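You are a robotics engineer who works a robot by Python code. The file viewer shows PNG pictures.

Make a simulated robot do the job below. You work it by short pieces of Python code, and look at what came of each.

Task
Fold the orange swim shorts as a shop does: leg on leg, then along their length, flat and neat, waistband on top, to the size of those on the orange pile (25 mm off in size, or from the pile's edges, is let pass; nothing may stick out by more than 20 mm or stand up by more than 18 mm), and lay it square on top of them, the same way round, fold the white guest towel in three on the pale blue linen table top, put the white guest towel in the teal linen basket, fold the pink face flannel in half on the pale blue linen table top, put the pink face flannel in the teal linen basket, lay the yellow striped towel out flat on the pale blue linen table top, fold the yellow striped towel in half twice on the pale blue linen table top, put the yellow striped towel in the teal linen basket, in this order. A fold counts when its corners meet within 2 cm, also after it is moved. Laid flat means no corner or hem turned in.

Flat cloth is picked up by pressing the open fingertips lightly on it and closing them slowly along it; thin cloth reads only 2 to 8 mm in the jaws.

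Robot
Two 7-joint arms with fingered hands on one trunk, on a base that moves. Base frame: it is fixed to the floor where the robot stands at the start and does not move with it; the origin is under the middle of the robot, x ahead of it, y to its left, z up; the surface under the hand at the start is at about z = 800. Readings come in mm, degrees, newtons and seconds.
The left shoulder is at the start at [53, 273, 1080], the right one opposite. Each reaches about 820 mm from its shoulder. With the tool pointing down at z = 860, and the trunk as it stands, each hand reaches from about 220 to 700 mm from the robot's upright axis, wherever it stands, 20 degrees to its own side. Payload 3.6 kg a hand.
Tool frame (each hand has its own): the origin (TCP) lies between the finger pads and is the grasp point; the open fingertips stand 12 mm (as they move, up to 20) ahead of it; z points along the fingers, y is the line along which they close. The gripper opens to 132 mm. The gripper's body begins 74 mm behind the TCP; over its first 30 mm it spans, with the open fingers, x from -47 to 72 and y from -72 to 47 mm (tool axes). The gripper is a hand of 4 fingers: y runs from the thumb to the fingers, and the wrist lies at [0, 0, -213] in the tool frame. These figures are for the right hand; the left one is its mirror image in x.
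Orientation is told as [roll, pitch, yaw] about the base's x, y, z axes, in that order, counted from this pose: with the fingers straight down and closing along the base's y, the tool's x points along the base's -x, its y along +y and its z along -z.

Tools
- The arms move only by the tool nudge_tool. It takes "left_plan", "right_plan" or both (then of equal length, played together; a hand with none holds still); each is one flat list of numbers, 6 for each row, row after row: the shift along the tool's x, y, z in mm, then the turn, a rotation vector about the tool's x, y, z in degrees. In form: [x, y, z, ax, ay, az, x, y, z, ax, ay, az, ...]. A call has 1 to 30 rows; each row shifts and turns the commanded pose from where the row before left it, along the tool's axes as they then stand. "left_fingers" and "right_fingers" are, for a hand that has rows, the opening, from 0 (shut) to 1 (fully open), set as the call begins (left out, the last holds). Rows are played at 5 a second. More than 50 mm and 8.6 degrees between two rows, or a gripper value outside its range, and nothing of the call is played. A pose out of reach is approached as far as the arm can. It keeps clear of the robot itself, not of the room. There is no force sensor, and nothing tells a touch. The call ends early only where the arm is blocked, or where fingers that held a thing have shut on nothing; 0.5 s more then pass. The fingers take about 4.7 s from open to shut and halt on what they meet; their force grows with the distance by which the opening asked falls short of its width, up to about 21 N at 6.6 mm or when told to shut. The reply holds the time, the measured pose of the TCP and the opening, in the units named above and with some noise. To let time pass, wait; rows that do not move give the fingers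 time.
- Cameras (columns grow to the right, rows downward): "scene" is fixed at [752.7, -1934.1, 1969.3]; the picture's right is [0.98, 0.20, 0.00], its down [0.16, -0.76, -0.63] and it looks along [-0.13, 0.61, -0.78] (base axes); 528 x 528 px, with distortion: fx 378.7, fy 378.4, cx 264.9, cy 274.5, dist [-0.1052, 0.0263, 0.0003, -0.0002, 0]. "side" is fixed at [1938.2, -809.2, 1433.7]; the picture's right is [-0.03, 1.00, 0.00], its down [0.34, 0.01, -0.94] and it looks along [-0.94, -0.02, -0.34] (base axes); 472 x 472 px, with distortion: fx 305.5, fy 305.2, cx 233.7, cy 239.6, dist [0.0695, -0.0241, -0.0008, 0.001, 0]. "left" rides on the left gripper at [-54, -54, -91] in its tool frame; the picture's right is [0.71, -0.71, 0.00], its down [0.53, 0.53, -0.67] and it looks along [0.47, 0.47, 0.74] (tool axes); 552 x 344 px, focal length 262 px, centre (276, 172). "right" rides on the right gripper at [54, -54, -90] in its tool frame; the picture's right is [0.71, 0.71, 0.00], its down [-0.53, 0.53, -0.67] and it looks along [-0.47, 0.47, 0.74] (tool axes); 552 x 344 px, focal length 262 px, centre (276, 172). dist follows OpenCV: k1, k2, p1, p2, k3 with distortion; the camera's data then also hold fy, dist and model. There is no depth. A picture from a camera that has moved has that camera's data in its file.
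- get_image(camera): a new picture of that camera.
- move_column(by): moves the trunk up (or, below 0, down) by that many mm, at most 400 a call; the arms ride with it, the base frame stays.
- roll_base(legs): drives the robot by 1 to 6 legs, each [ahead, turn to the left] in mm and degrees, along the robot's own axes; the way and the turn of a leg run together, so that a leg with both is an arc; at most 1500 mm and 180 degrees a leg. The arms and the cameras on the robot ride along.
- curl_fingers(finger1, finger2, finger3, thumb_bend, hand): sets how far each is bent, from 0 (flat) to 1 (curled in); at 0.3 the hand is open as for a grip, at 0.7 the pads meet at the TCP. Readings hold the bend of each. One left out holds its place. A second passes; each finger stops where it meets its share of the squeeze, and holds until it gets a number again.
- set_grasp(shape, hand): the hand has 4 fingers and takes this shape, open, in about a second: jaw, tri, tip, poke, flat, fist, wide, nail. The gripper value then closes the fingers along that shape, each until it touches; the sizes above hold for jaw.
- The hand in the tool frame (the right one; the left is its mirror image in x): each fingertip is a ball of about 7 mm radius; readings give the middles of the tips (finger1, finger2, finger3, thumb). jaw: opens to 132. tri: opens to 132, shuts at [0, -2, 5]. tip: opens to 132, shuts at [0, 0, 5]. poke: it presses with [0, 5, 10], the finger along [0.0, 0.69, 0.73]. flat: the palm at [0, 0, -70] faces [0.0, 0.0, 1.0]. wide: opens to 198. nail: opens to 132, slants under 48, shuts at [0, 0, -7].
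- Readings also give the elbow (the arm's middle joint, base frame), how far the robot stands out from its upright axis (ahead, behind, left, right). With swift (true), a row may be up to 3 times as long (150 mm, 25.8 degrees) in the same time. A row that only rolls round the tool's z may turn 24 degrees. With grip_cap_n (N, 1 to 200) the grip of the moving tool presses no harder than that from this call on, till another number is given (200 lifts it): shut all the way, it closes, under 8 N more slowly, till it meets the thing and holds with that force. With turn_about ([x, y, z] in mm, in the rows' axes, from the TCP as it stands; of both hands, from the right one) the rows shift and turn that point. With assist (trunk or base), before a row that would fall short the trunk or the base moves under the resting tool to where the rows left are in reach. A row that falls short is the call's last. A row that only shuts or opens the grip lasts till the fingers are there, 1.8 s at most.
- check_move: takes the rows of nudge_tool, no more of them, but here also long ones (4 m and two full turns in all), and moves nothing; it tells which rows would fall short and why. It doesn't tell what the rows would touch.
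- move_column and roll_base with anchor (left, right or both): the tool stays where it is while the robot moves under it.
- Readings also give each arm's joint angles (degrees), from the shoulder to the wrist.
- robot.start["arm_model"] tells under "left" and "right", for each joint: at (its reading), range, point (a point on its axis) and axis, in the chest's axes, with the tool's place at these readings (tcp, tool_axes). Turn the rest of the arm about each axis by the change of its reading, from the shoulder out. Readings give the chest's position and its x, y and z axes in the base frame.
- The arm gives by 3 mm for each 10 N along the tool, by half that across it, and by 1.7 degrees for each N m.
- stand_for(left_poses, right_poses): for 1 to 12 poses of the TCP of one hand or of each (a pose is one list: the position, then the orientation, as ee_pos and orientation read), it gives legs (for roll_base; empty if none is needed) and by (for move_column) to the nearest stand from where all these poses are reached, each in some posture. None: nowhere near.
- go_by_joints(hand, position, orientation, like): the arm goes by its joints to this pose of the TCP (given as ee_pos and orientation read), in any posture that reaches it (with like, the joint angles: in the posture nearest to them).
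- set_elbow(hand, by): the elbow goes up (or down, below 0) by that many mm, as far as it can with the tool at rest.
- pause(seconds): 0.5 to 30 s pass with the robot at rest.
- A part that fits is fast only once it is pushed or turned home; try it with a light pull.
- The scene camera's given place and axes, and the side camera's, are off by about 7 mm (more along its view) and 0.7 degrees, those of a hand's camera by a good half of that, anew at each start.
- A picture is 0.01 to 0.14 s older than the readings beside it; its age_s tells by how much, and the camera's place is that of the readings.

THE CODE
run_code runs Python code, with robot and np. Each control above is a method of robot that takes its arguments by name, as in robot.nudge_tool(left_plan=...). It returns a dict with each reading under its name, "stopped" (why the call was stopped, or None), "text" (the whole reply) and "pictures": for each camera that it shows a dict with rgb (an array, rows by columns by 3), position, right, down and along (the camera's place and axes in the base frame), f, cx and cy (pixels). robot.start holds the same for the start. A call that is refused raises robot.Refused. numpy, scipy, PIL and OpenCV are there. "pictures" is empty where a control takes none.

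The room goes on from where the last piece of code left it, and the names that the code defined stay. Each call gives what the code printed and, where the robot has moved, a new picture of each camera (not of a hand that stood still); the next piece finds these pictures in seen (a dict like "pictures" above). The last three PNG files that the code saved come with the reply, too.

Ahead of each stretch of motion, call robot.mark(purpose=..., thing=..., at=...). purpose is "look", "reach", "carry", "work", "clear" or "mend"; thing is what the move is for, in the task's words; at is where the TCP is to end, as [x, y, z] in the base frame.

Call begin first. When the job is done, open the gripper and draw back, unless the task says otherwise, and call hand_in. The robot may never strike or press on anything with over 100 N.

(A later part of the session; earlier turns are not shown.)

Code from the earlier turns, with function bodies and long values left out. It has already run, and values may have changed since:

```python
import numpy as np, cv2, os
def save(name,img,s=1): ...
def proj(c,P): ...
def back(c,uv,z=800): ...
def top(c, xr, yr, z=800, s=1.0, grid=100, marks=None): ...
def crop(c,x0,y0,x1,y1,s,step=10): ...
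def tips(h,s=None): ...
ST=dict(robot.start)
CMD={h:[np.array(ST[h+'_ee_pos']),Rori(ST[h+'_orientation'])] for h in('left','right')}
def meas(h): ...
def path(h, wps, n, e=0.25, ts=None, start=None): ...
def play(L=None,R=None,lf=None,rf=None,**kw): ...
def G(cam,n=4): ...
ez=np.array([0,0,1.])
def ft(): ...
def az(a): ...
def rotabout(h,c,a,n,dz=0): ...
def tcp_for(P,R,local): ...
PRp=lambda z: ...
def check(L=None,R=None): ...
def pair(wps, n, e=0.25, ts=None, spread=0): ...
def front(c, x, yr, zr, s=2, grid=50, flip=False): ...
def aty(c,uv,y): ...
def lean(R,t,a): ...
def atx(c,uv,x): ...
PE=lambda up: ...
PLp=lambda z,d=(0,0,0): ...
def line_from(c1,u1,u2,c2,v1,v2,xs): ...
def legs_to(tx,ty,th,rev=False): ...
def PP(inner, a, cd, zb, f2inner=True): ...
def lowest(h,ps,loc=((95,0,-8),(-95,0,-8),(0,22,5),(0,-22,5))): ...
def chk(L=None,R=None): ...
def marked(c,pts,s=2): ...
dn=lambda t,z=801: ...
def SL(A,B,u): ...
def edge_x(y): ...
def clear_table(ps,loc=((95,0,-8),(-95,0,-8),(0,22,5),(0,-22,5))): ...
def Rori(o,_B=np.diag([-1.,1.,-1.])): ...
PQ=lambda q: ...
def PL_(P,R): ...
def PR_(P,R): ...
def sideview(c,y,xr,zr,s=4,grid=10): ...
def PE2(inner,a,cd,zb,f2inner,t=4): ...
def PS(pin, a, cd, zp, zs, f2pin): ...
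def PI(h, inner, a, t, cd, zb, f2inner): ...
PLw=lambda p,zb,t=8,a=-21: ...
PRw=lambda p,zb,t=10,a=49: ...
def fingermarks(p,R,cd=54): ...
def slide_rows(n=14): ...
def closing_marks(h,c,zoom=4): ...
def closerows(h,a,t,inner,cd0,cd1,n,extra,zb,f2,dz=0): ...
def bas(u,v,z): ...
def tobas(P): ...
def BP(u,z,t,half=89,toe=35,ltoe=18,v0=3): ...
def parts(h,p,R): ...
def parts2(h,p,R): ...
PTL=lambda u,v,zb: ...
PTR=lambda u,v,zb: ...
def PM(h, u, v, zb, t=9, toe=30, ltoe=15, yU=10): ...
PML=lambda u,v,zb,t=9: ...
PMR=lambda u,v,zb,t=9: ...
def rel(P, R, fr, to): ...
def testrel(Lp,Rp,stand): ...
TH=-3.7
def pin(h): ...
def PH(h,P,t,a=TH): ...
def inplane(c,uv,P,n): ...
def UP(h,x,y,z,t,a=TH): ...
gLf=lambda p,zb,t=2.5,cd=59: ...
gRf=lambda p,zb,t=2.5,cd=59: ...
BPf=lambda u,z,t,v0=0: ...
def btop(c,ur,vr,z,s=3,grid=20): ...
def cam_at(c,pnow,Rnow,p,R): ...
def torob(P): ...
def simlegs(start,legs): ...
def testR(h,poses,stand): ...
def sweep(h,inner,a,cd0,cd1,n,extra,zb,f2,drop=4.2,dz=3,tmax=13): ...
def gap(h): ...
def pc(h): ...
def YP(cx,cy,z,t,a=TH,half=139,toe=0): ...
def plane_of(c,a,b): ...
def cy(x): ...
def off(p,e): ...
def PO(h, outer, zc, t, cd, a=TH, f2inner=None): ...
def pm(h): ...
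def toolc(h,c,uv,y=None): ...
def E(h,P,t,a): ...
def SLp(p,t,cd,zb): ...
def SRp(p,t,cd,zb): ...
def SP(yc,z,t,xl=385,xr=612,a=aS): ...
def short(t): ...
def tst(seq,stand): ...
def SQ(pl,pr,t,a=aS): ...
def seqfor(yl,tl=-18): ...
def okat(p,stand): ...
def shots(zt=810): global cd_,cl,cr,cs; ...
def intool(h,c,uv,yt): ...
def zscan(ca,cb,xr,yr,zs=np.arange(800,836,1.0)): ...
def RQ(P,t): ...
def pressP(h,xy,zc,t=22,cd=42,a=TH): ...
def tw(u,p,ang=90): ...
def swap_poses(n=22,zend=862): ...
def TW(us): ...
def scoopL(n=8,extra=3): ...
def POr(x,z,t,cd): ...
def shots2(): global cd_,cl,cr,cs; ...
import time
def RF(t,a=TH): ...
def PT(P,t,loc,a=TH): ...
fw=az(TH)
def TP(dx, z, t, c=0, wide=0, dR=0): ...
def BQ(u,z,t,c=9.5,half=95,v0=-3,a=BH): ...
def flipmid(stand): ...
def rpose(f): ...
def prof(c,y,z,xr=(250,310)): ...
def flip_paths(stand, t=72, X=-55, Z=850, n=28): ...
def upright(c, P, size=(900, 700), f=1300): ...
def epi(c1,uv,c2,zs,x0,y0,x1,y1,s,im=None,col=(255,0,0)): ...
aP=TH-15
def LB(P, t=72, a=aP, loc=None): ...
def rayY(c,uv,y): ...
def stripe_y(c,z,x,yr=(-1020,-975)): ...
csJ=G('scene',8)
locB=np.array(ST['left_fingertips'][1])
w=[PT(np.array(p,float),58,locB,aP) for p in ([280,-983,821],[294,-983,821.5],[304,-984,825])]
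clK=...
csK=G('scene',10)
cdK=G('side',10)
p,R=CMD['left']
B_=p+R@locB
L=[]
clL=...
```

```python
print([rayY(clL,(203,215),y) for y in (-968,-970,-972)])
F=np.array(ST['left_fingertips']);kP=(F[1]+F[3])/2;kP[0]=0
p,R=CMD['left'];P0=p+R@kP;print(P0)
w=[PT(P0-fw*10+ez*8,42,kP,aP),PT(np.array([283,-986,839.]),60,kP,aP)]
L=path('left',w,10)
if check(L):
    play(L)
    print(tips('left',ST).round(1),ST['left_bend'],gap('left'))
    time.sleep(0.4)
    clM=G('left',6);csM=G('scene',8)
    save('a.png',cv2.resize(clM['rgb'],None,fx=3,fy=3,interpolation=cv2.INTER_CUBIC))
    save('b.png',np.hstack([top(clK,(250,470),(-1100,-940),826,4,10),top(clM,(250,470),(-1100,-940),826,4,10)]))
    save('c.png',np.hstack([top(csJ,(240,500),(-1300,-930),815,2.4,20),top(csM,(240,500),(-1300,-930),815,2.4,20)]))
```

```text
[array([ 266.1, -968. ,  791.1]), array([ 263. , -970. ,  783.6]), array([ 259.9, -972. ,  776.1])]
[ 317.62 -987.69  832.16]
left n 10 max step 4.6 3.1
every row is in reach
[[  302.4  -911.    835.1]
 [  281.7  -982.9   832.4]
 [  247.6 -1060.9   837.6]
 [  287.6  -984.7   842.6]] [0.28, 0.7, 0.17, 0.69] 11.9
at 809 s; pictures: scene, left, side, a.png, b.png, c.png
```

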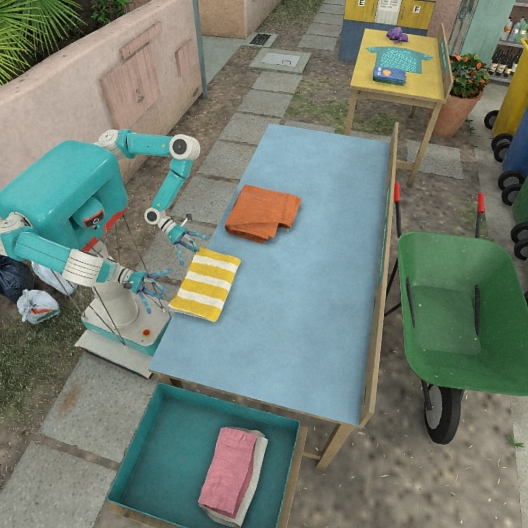

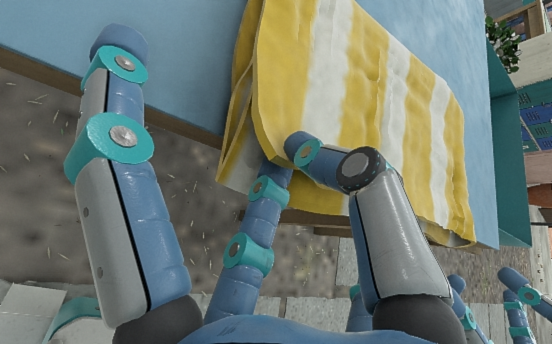

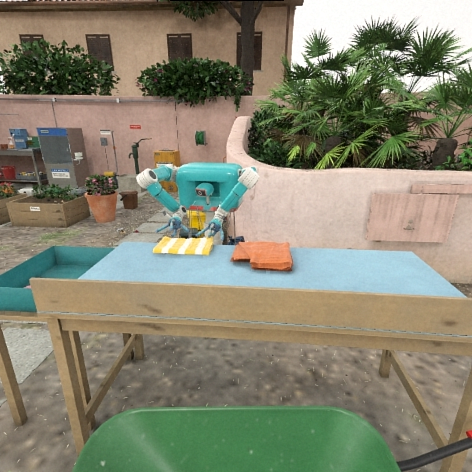

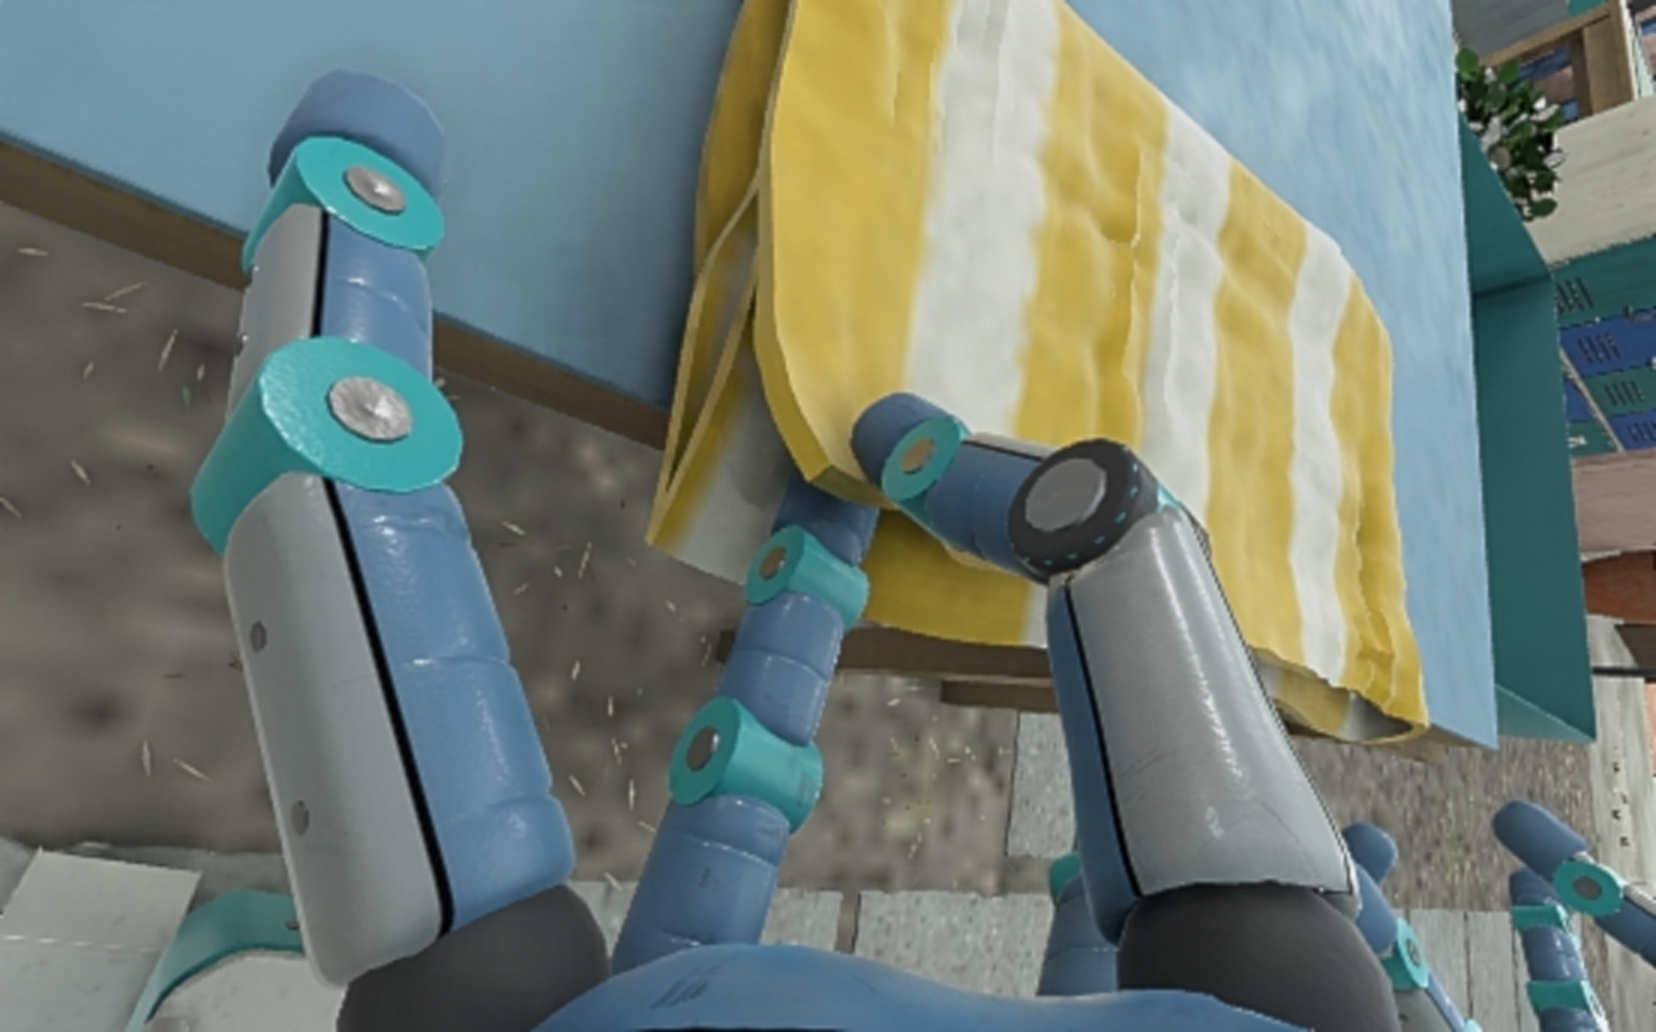

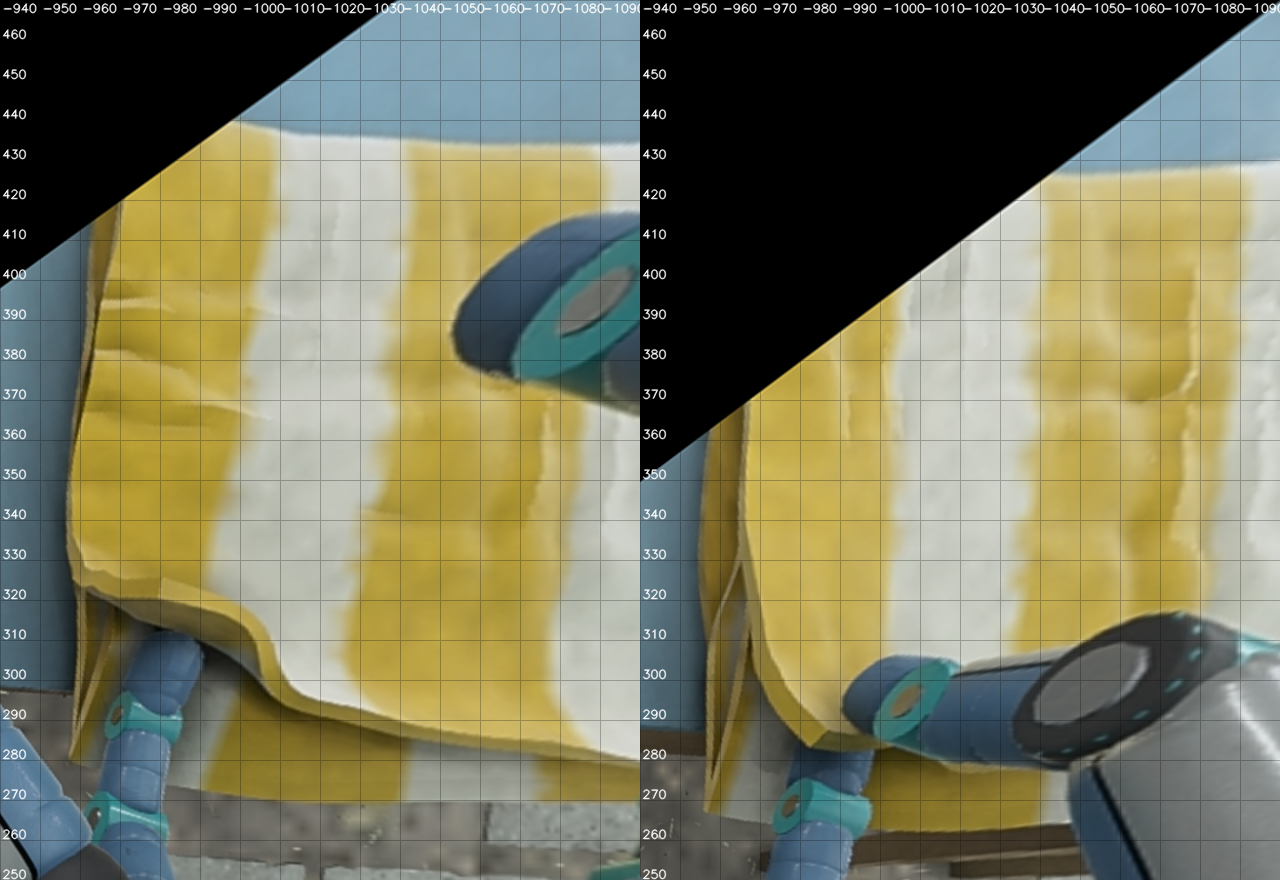

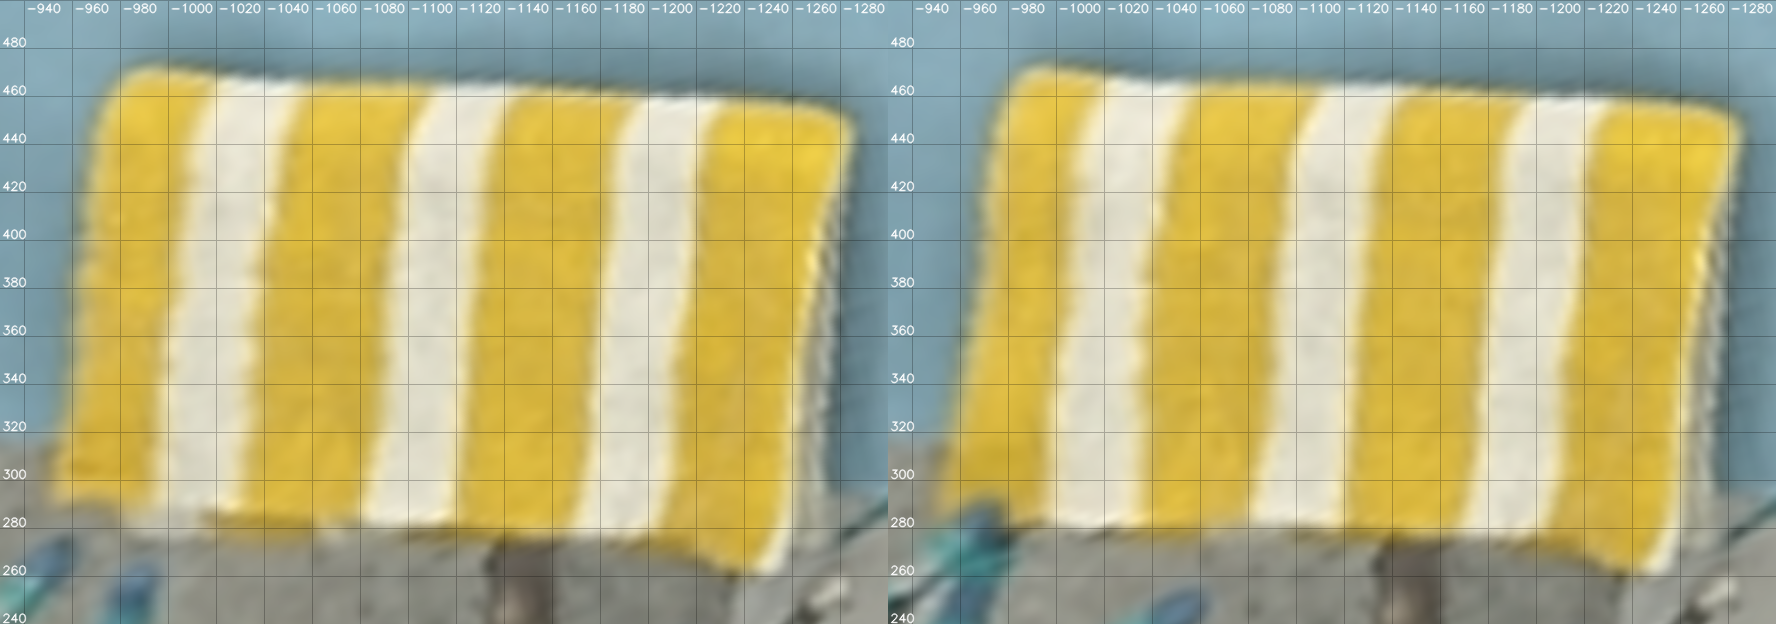

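```python
print(clM['position'])
for nm,uv,ys in [('L3 corner',(217,181),(-966,-968,-970,-972)),('L3 stripe2',(342,213),(-1050,-1053,-1056)),('L4 corner',(272,159),(-970,-973,-976))]:
    print(nm,[rayY(clM,uv,y) for y in ys])
for uv in [(247,0),(238,35),(232,70),(231,95)]:print('L1 hem',uv,back(clM,uv,800).round(1))
for uv in [(252,62),(240,82),(229,110),(223,140),(218,172)]:print('L2 hem',uv,[back(clM,uv,z).round(1) for z in (795,802,809,816)])
print('edge',[back(clM,uv,797.5).round(1) for uv in [(222,136),(150,107)]])
save('a.png',crop(clM,205,0,305,195,7,10))
```

```text
[ 247.57 -910.67  929.15]
L3 corner [array([ 271.1, -966. ,  805.8]), array([ 271.9, -968. ,  801.4]), array([ 272.8, -970. ,  796.9]), array([ 273.6, -972. ,  792.4])]
L3 stripe2 [array([  266.3, -1050. ,   819. ]), array([  266.7, -1053. ,   816.6]), array([  267.1, -1056. ,   814.2])]
L4 corner [array([ 277.3, -970. ,  845.9]), array([ 278.8, -973. ,  841.7]), array([ 280.3, -976. ,  837.5])]
L1 hem (247, 0) [ 391.  -968.6  800. ]
L1 hem (238, 35) [ 363.2 -966.6  800. ]
L1 hem (232, 70) [ 338.8 -966.5  800. ]
L1 hem (231, 95) [ 323.3 -968.5  800. ]
L2 hem (252, 62) [array([ 354.8, -981.4,  795. ]), array([ 349.2, -977.7,  802. ]), array([ 343.7, -974. ,  809. ]), array([ 338.1, -970.3,  816. ])]
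L2 hem (240, 82) [array([ 337.2, -975.2,  795. ]), array([ 332.5, -971.8,  802. ]), array([ 327.8, -968.5,  809. ]), array([ 323.2, -965.1,  816. ])]
L2 hem (229, 110) [array([ 316.4, -971. ,  795. ]), array([ 312.8, -967.9,  802. ]), array([ 309.2, -964.7,  809. ]), array([ 305.6, -961.6,  816. ])]
L2 hem (223, 140) [array([ 297.2, -970.4,  795. ]), array([ 294.6, -967.3,  802. ]), array([ 292. , -964.1,  809. ]), array([ 289.4, -961. ,  816. ])]
L2 hem (218, 172) [array([ 278.2, -970.6,  795. ]), array([ 276.6, -967.4,  802. ]), array([ 275. , -964.3,  809. ]), array([ 273.4, -961.2,  816. ])]
edge [array([ 298.4, -968.3,  797.5]), array([ 300.5, -929.5,  797.5])]
at 809 s; pictures: a.png
```

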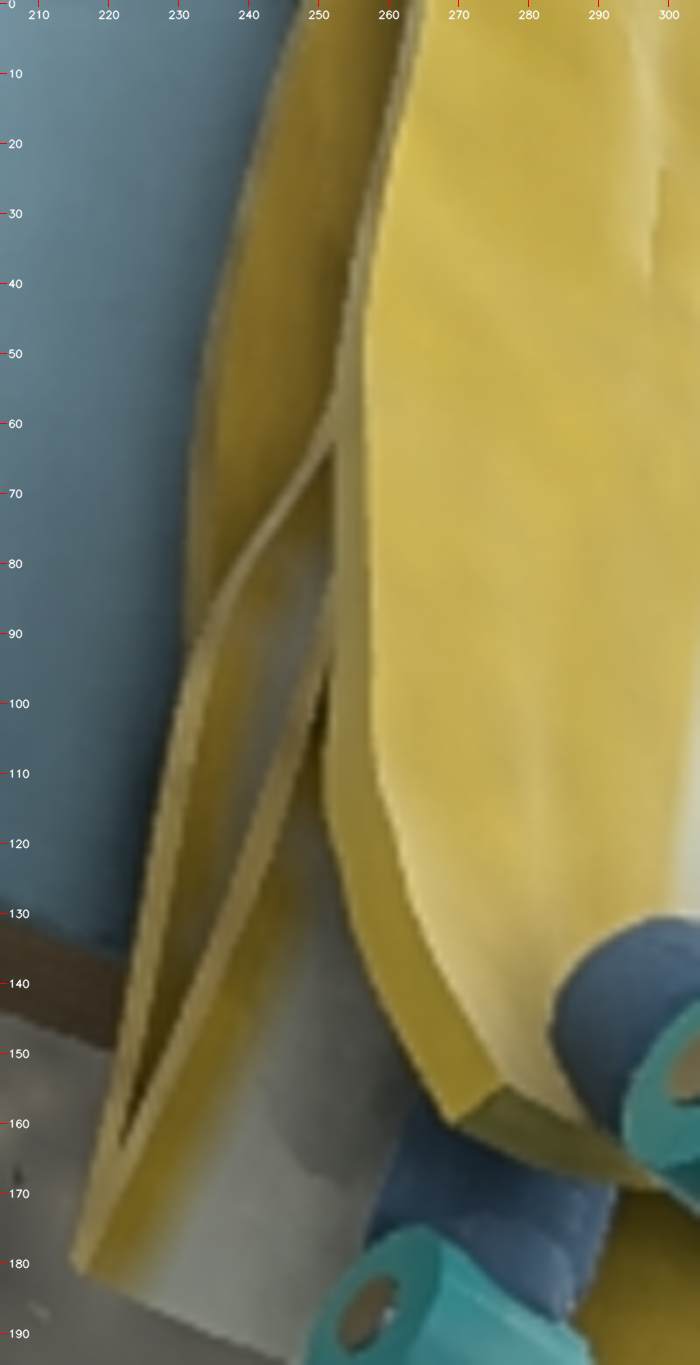

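```python
L=path('left',[PT(np.array([279,-984,832.]),66,kP,aP)],4)
play(L)
robot.mark(purpose='look',thing='yellow striped towel',at=[243.,-945.,738.])
p,R=CMD['left']
w=[(p+ez*3-fw*2,R),(p+ez*5-fw*22,R),PT(np.array([238,-965,815.]),70,[0,0,5],aP),PT(np.array([240,-948,738.]),72,[0,0,5],aP)]
L=path('left',w,17,ts=[3,7,10,17],e=0.15)
if check(L):
    play(L,lf=0.25)
    print(tips('left',ST).round(1),ST['left_bend'],gap('left'))
    clN=G('left',8);csN=G('scene',8)
    print(clN['position'])
    save('a.png',cv2.resize(clN['rgb'],None,fx=3,fy=3,interpolation=cv2.INTER_CUBIC))
    save('b.png',upright(clN,[285,-975,805],(1300,900),1800))
```

```text
left n 17 max step 13.8 1.5
every row is in reach
[[  258.4  -849.9   741.7]
 [  234.8  -943.9   716. ]
 [  197.4 -1033.5   743. ]
 [  249.2  -948.4   759.1]] [0.05, 0.6, 0.05, 0.6] 45.7
[ 192.11 -868.46  818.86]
at 815 s; pictures: scene, left, side, a.png, b.png
```

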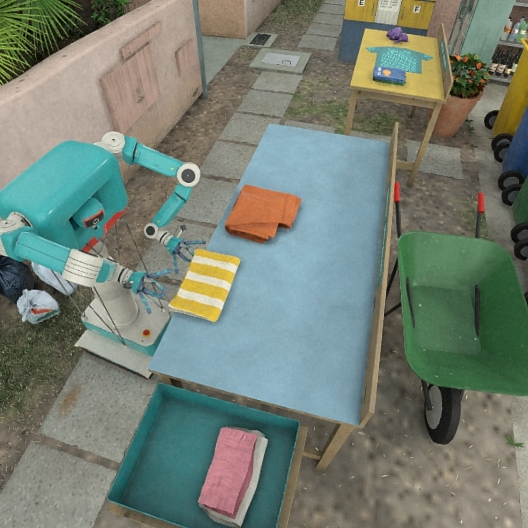

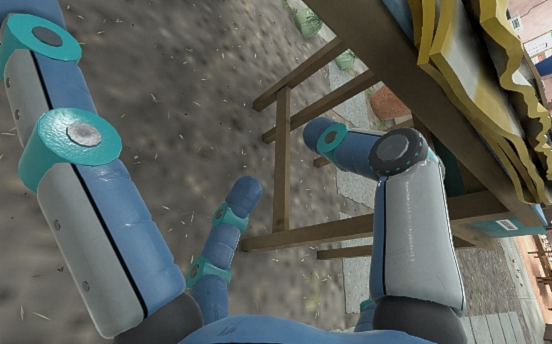

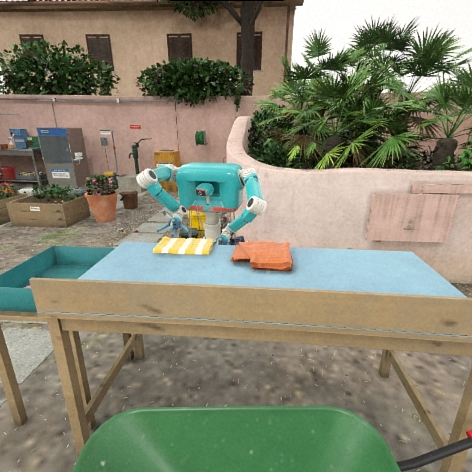

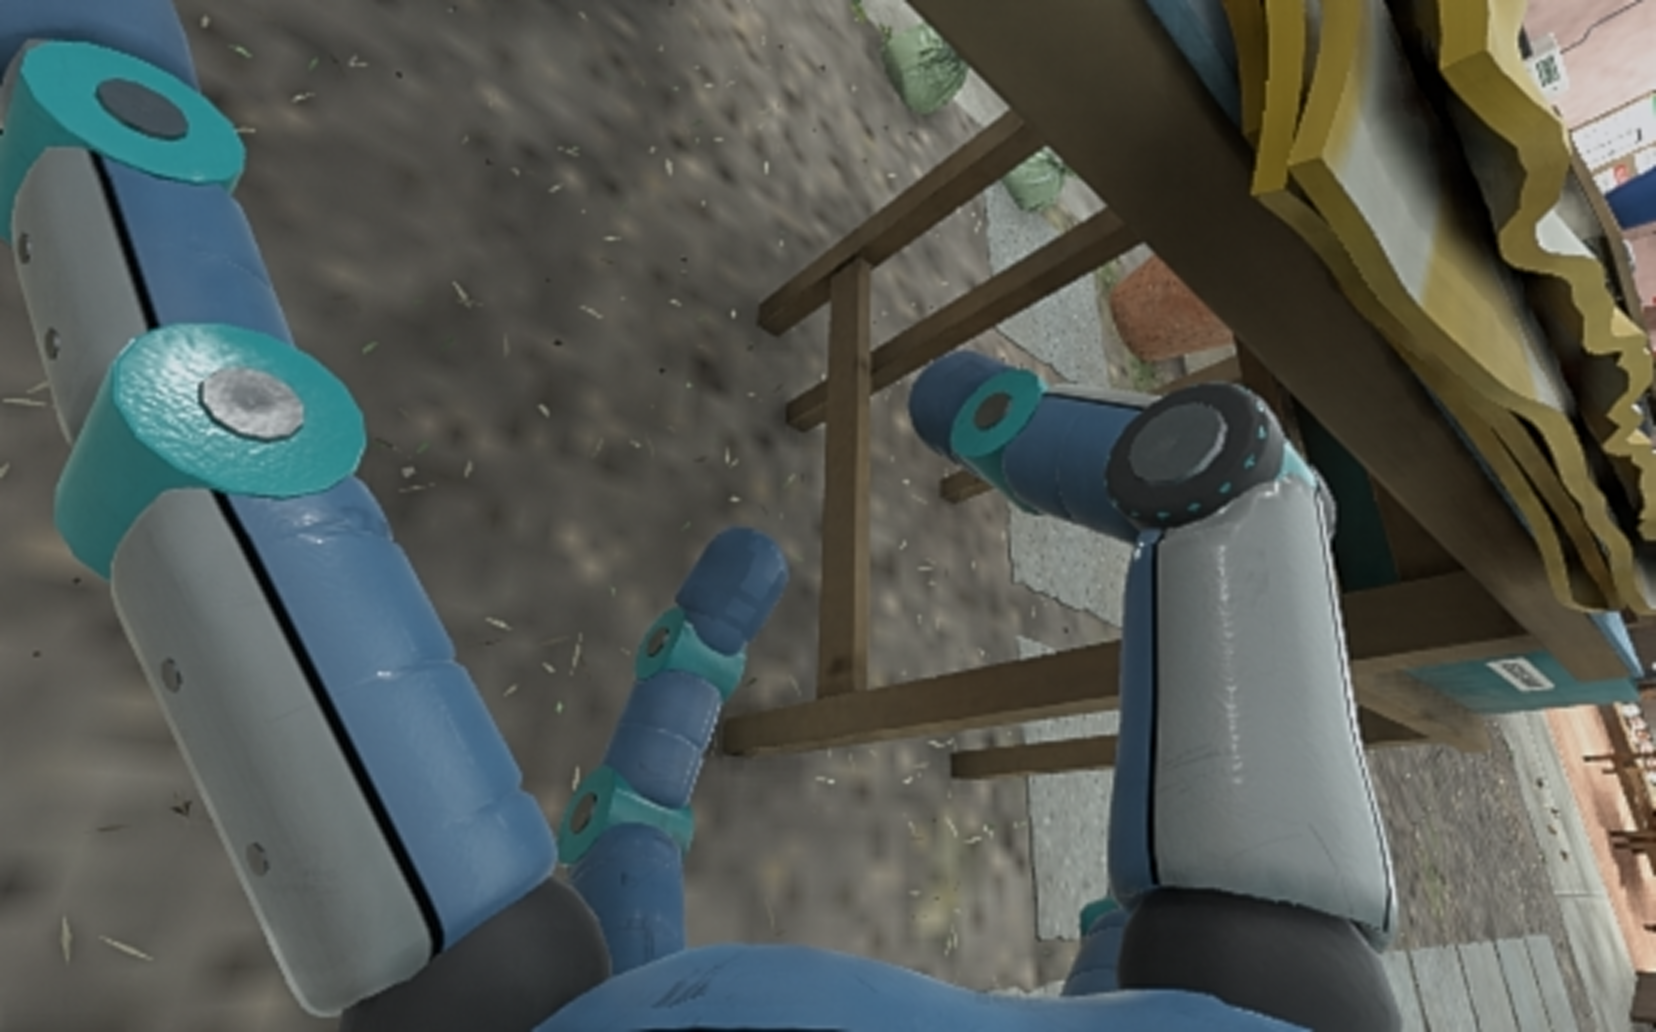

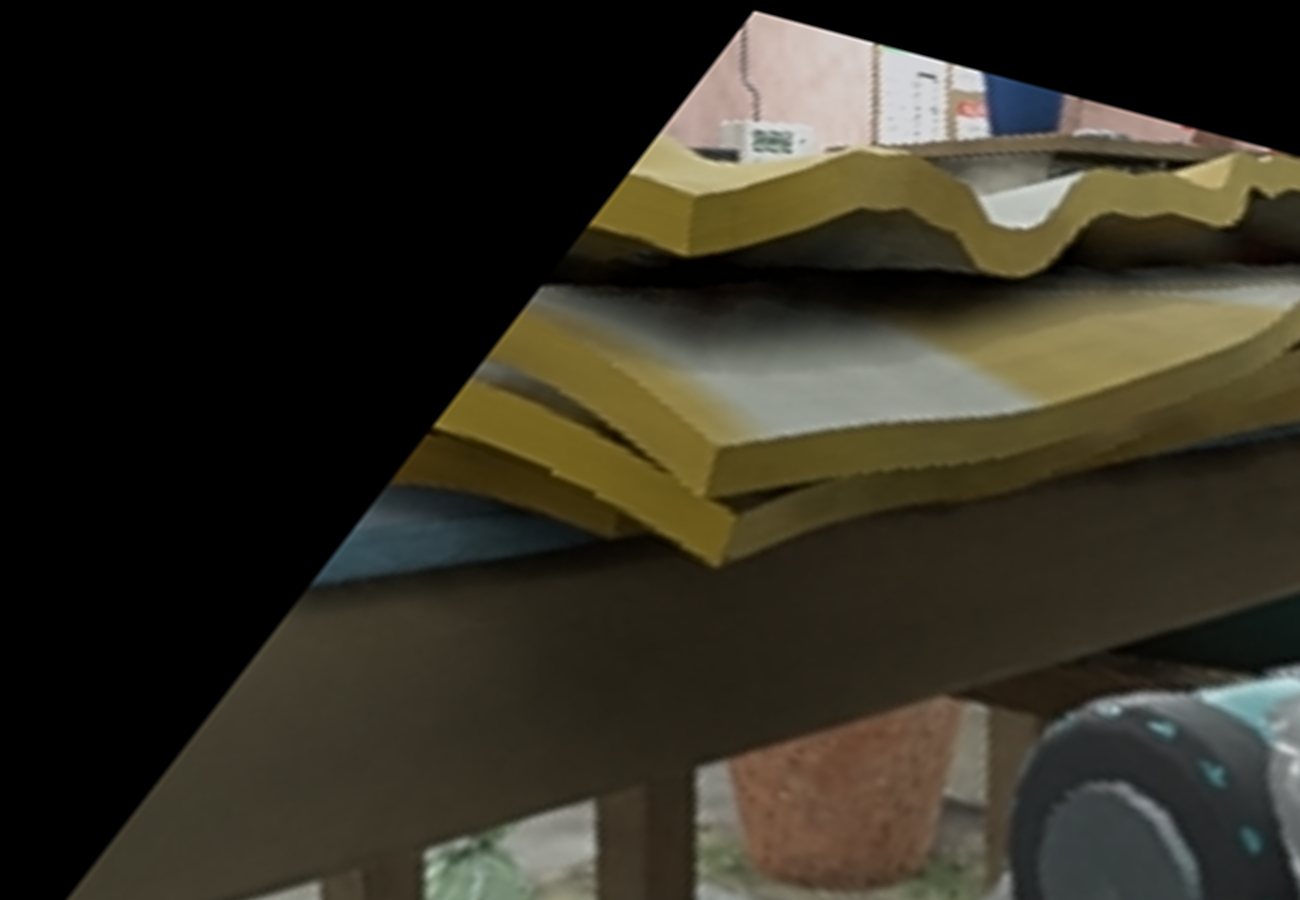

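```python
def up2ray(c,P,px,size=(1300,900),f=1800):
    a=np.asarray(P,float)-c['position'];a/=np.linalg.norm(a);r=np.cross(a,ez);r/=np.linalg.norm(r);d=np.cross(a,r)
    return a+(px[0]-size[0]/2)/f*r+(px[1]-size[1]/2)/f*d
def atY(c,d,y):return (c['position']+d*(y-c['position'][1])/d[1]).round(1)
PP=[285,-975,805]
for nm,px in [('L4',(691,225)),('L3',(713,470)),('L2',(730,540)),('L1 bottom',(612,534)),('L1 hem bottom',(400,484)),('table edge',(320,588)),('table edge2',(600,542))]:
    d=up2ray(clN,PP,px);print(nm,[atY(clN,d,y) for y in (-940,-962,-966,-970,-974,-978,-982)])
save('a.png',crop(clN,395,0,505,90,14,5))
print(np.round(proj(clN,np.array([[298.4,-968,797.5],[300.5,-930,797.5],[293,-1050,797.5]])),1))
save('b.png',upright(clN,[275,-1100,805],(1500,700),2600))
```

```text
L4 [array([ 251.7, -940. ,  821.3]), array([ 270. , -962. ,  822.1]), array([ 273.3, -966. ,  822.2]), array([ 276.7, -970. ,  822.4]), array([ 280. , -974. ,  822.5]), array([ 283.3, -978. ,  822.7]), array([ 286.7, -982. ,  822.8])]
L3 [array([ 250.2, -940. ,  808.8]), array([ 268. , -962. ,  805.7]), array([ 271.3, -966. ,  805.1]), array([ 274.5, -970. ,  804.6]), array([ 277.8, -974. ,  804. ]), array([ 281. , -978. ,  803.5]), array([ 284.3, -982. ,  802.9])]
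L2 [array([ 249. , -940. ,  805.3]), array([ 266.6, -962. ,  801.1]), array([ 269.7, -966. ,  800.3]), array([ 272.9, -970. ,  799.6]), array([ 276.1, -974. ,  798.8]), array([ 279.3, -978. ,  798.1]), array([ 282.5, -982. ,  797.3])]
L1 bottom [array([ 257.2, -940. ,  804.8]), array([ 277.2, -962. ,  800.5]), array([ 280.9, -966. ,  799.7]), array([ 284.5, -970. ,  798.9]), array([ 288.2, -974. ,  798.1]), array([ 291.8, -978. ,  797.3]), array([ 295.4, -982. ,  796.5])]
L1 hem bottom [array([ 274.5, -940. ,  806.2]), array([ 299.9, -962. ,  802.3]), array([ 304.5, -966. ,  801.6]), array([ 309.1, -970. ,  800.9]), array([ 313.7, -974. ,  800.2]), array([ 318.3, -978. ,  799.5]), array([ 322.9, -982. ,  798.8])]
table edge [array([ 282.4, -940. ,  798.9]), array([ 310.1, -962. ,  792.8]), array([ 315.2, -966. ,  791.7]), array([ 320.2, -970. ,  790.6]), array([ 325.3, -974. ,  789.5]), array([ 330.3, -978. ,  788.3]), array([ 335.4, -982. ,  787.2])]
table edge2 [array([ 258.1, -940. ,  804.3]), array([ 278.4, -962. ,  799.8]), array([ 282.1, -966. ,  799. ]), array([ 285.8, -970. ,  798.2]), array([ 289.5, -974. ,  797.3]), array([ 293.2, -978. ,  796.5]), array([ 296.8, -982. ,  795.7])]
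[[402.8  20.6]
 [356.  -47.7]
 [460.  104.7]]
at 815 s; pictures: a.png, b.png
```

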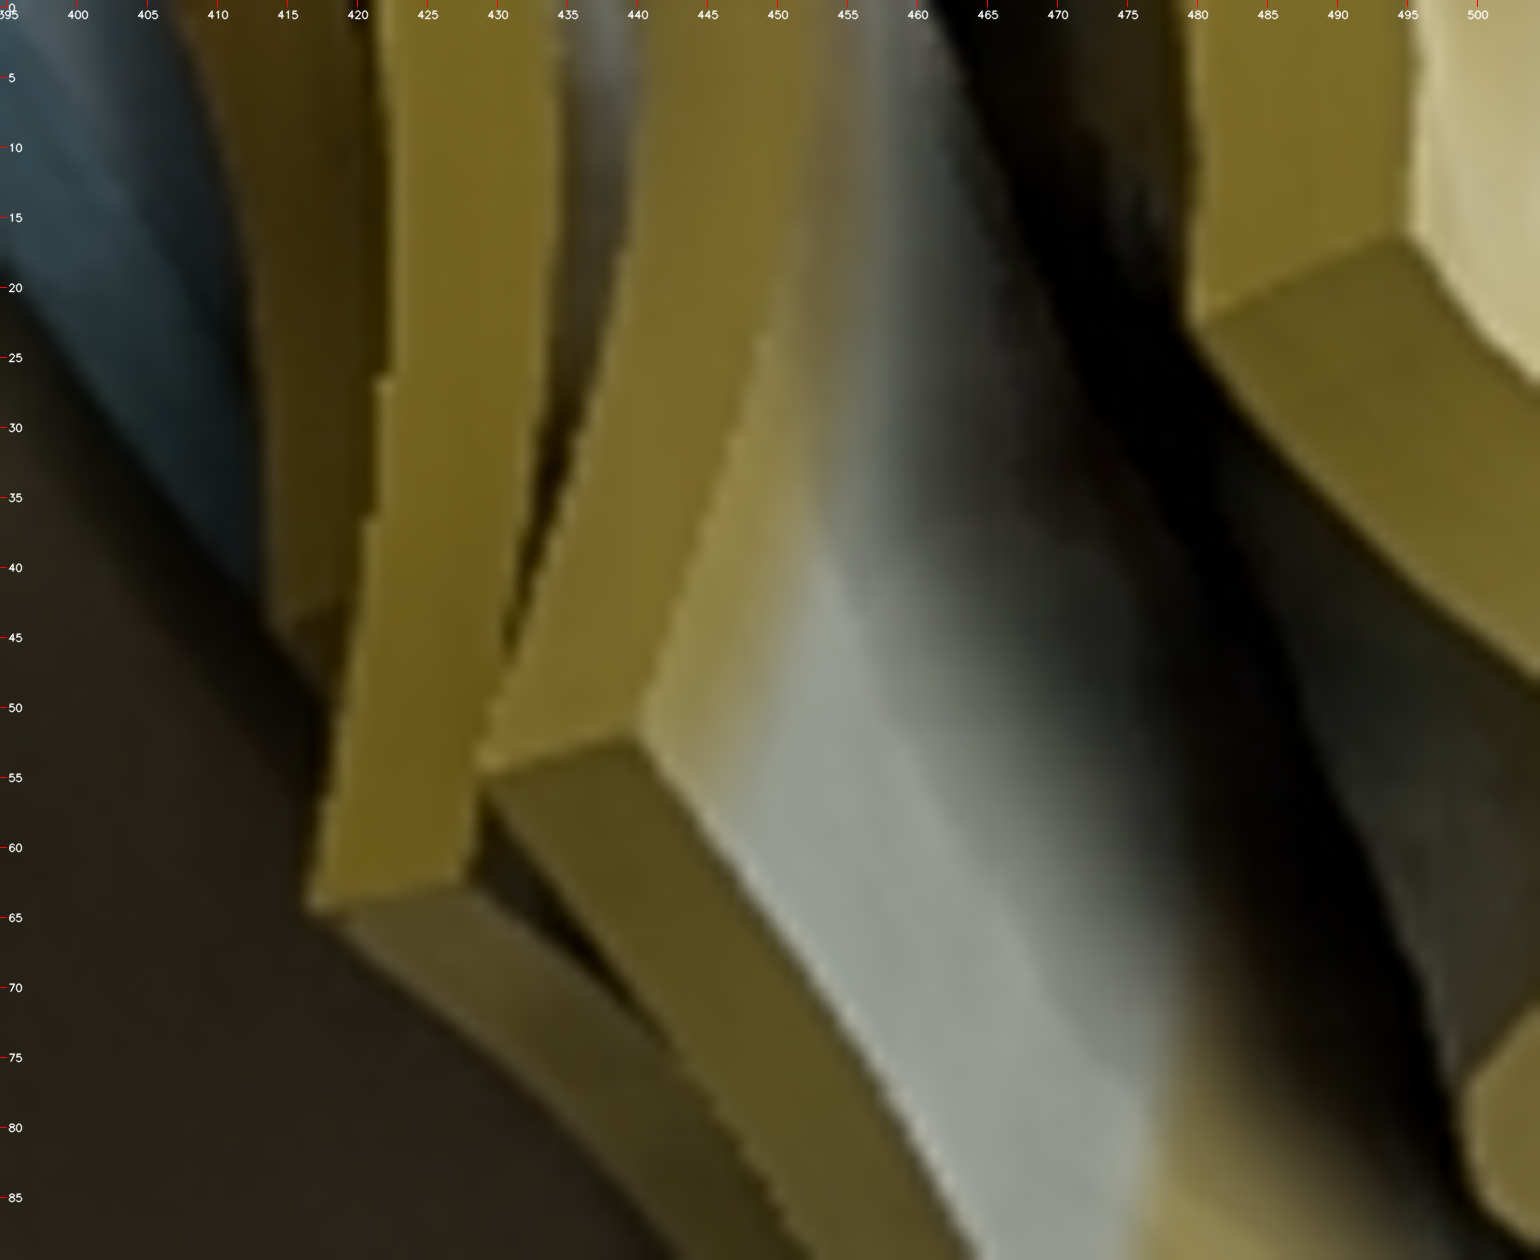

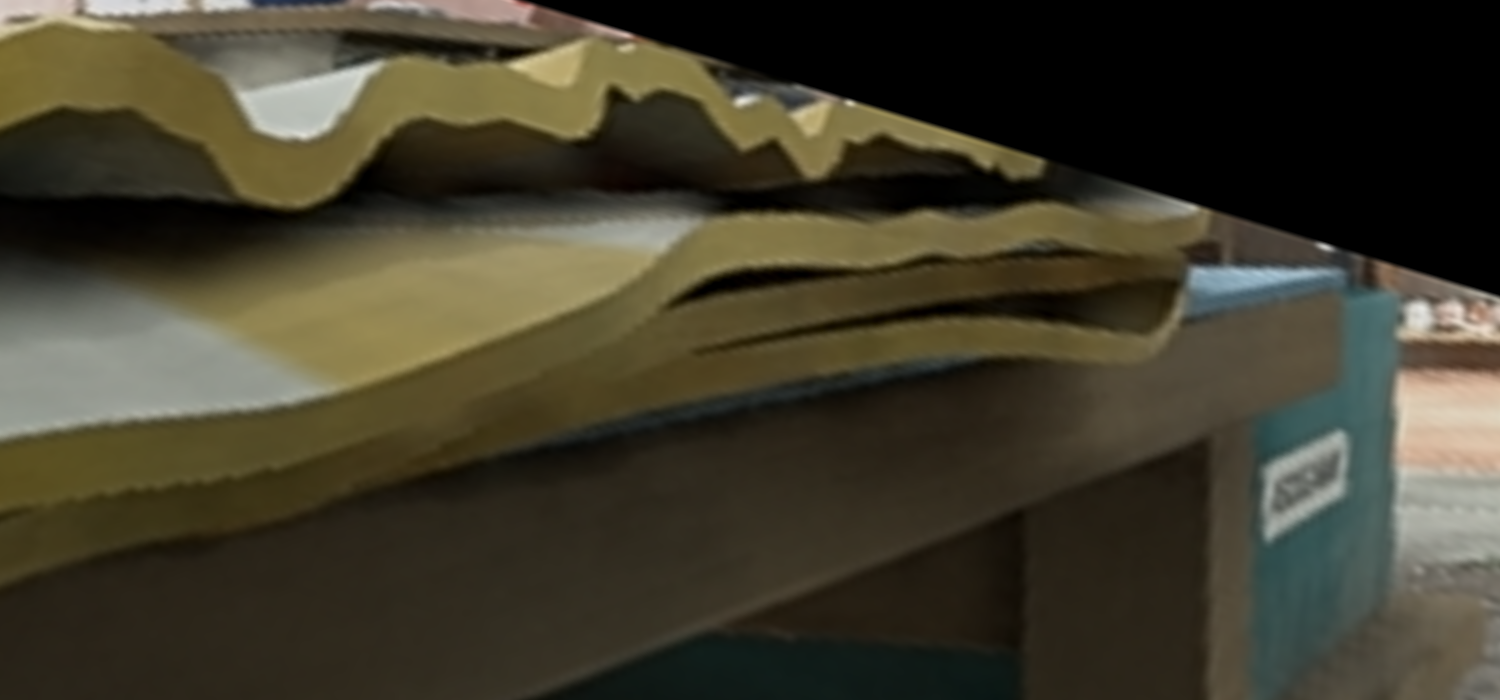

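```python
p,R=CMD['left']
L=path('left',[(p+np.array([-4,-32,-12.]),R)],4,e=0.3)
play(L)
clO=G('left',8)
print(clO['position'])
save('a.png',cv2.resize(clO['rgb'],None,fx=3,fy=3,interpolation=cv2.INTER_CUBIC))
save('b.png',upright(clO,[285,-975,805],(1300,900),1800))
```

```text
[ 188.12 -900.86  806.65]
at 816 s; pictures: scene, left, side, a.png, b.png
```

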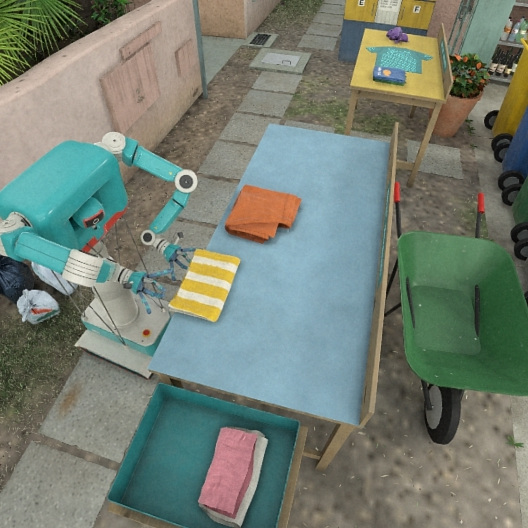

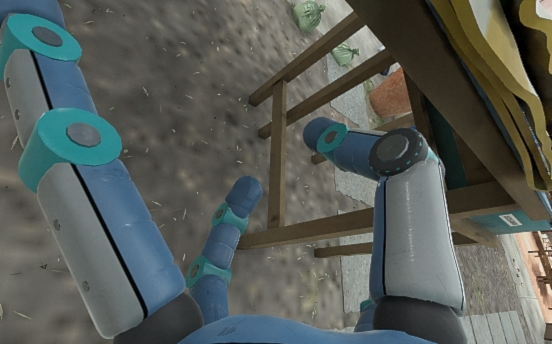

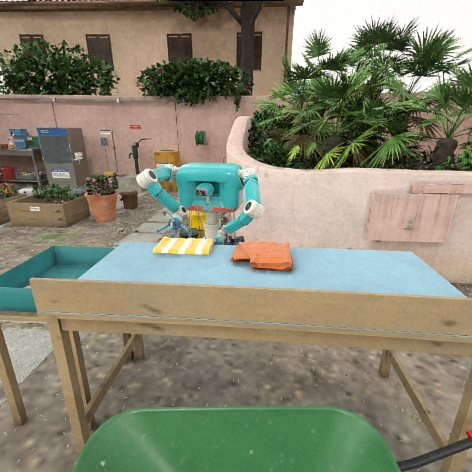

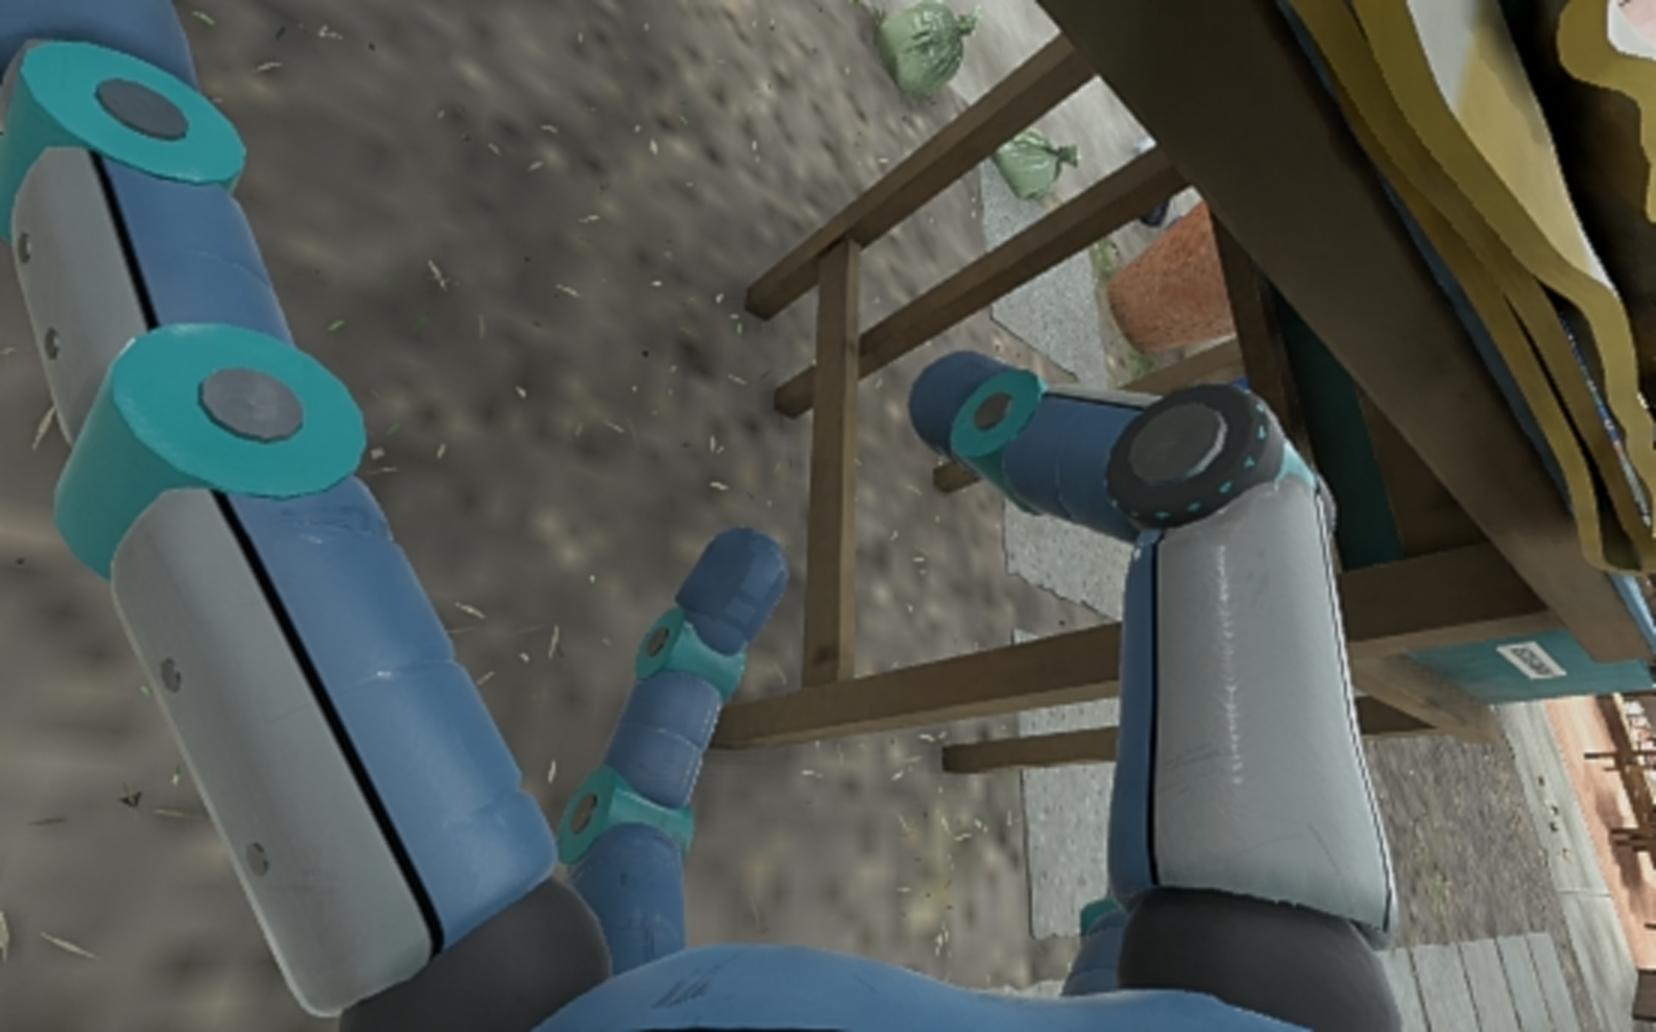

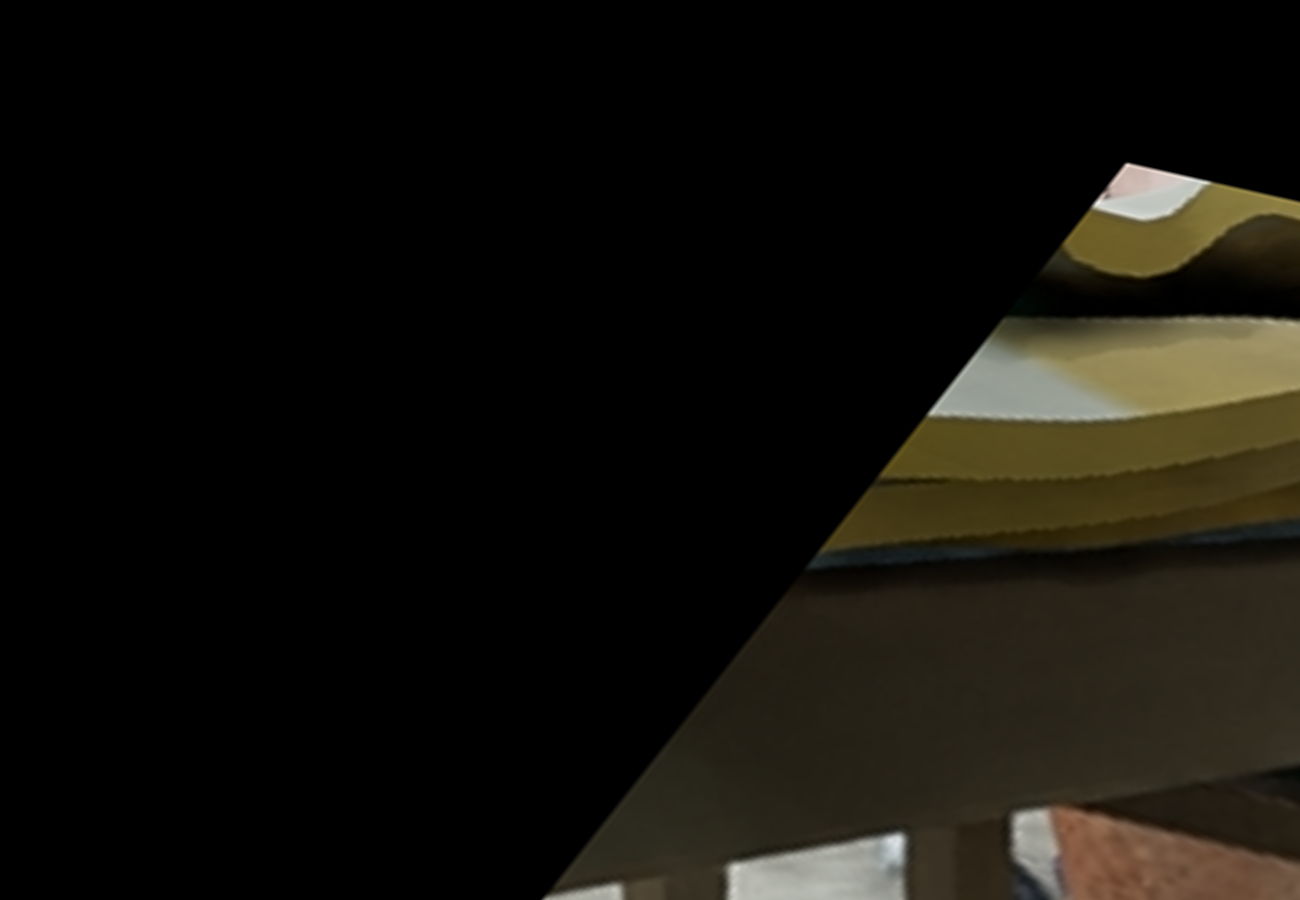

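```python
p,R=meas('left')
Cl=R.T@(clO['position']-p);Ax={k:R.T@clO[k] for k in('right','down','along')}
def vcam(p,R):
    c=dict(clO);c['position']=p+R@Cl
    for k in Ax:c[k]=R@Ax[k]
    return c
C1=np.array([287,-973,799.]);C2=np.array([271,-968,800.])
for a in (TH,TH-7):
  for P,t in [((240,-985,745),72),((240,-975,745),72),((240,-975,760),72),((238,-965,750),72),((240,-985,765),72),((240,-975,750),65)]:
    c=vcam(*PT(np.array(P,float),t,[0,0,5],a));d=C1-c['position'];d/=np.linalg.norm(d[:2])
    print(round(a),P,t,c['position'].round(),proj(c,C1).round(),proj(c,C2).round(),'lateral',round(float(np.cross(d[:2],(C1-C2)[:2])),1))
```

```text
-4 (240, -985, 745) 72 [ 172. -923.  826.] [369.  13.] [365.  23.] lateral 1.9
-4 (240, -975, 745) 72 [ 172. -913.  826.] [382.  32.] [379.  43.] lateral 3.0
-4 (240, -975, 760) 72 [ 172. -913.  841.] [351.  53.] [345.  66.] lateral 3.0
-4 (238, -965, 750) 72 [ 170. -903.  831.] [382.  53.] [380.  66.] lateral 4.0
-4 (240, -985, 765) 72 [ 172. -923.  846.] [329.  44.] [321.  57.] lateral 1.9
-4 (240, -975, 750) 65 [ 182. -913.  840.] [383.  39.] [375.  55.] lateral 3.6
-11 (240, -985, 745) 72 [ 180. -915.  826.] [361.   4.] [359.  19.] lateral 3.3
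-11 (240, -975, 745) 72 [ 180. -905.  826.] [375.  22.] [374.  38.] lateral 4.4
-11 (240, -975, 760) 72 [ 180. -905.  841.] [343.  45.] [340.  62.] lateral 4.4
-11 (238, -965, 750) 72 [ 178. -895.  831.] [375.  43.] [375.  59.] lateral 5.3
-11 (240, -985, 765) 72 [ 180. -915.  846.] [320.  37.] [314.  54.] lateral 3.3
-11 (240, -975, 750) 65 [ 190. -907.  840.] [375.  29.] [369.  50.] lateral 4.9
at 816 s; pictures: none, as the robot has not moved
```

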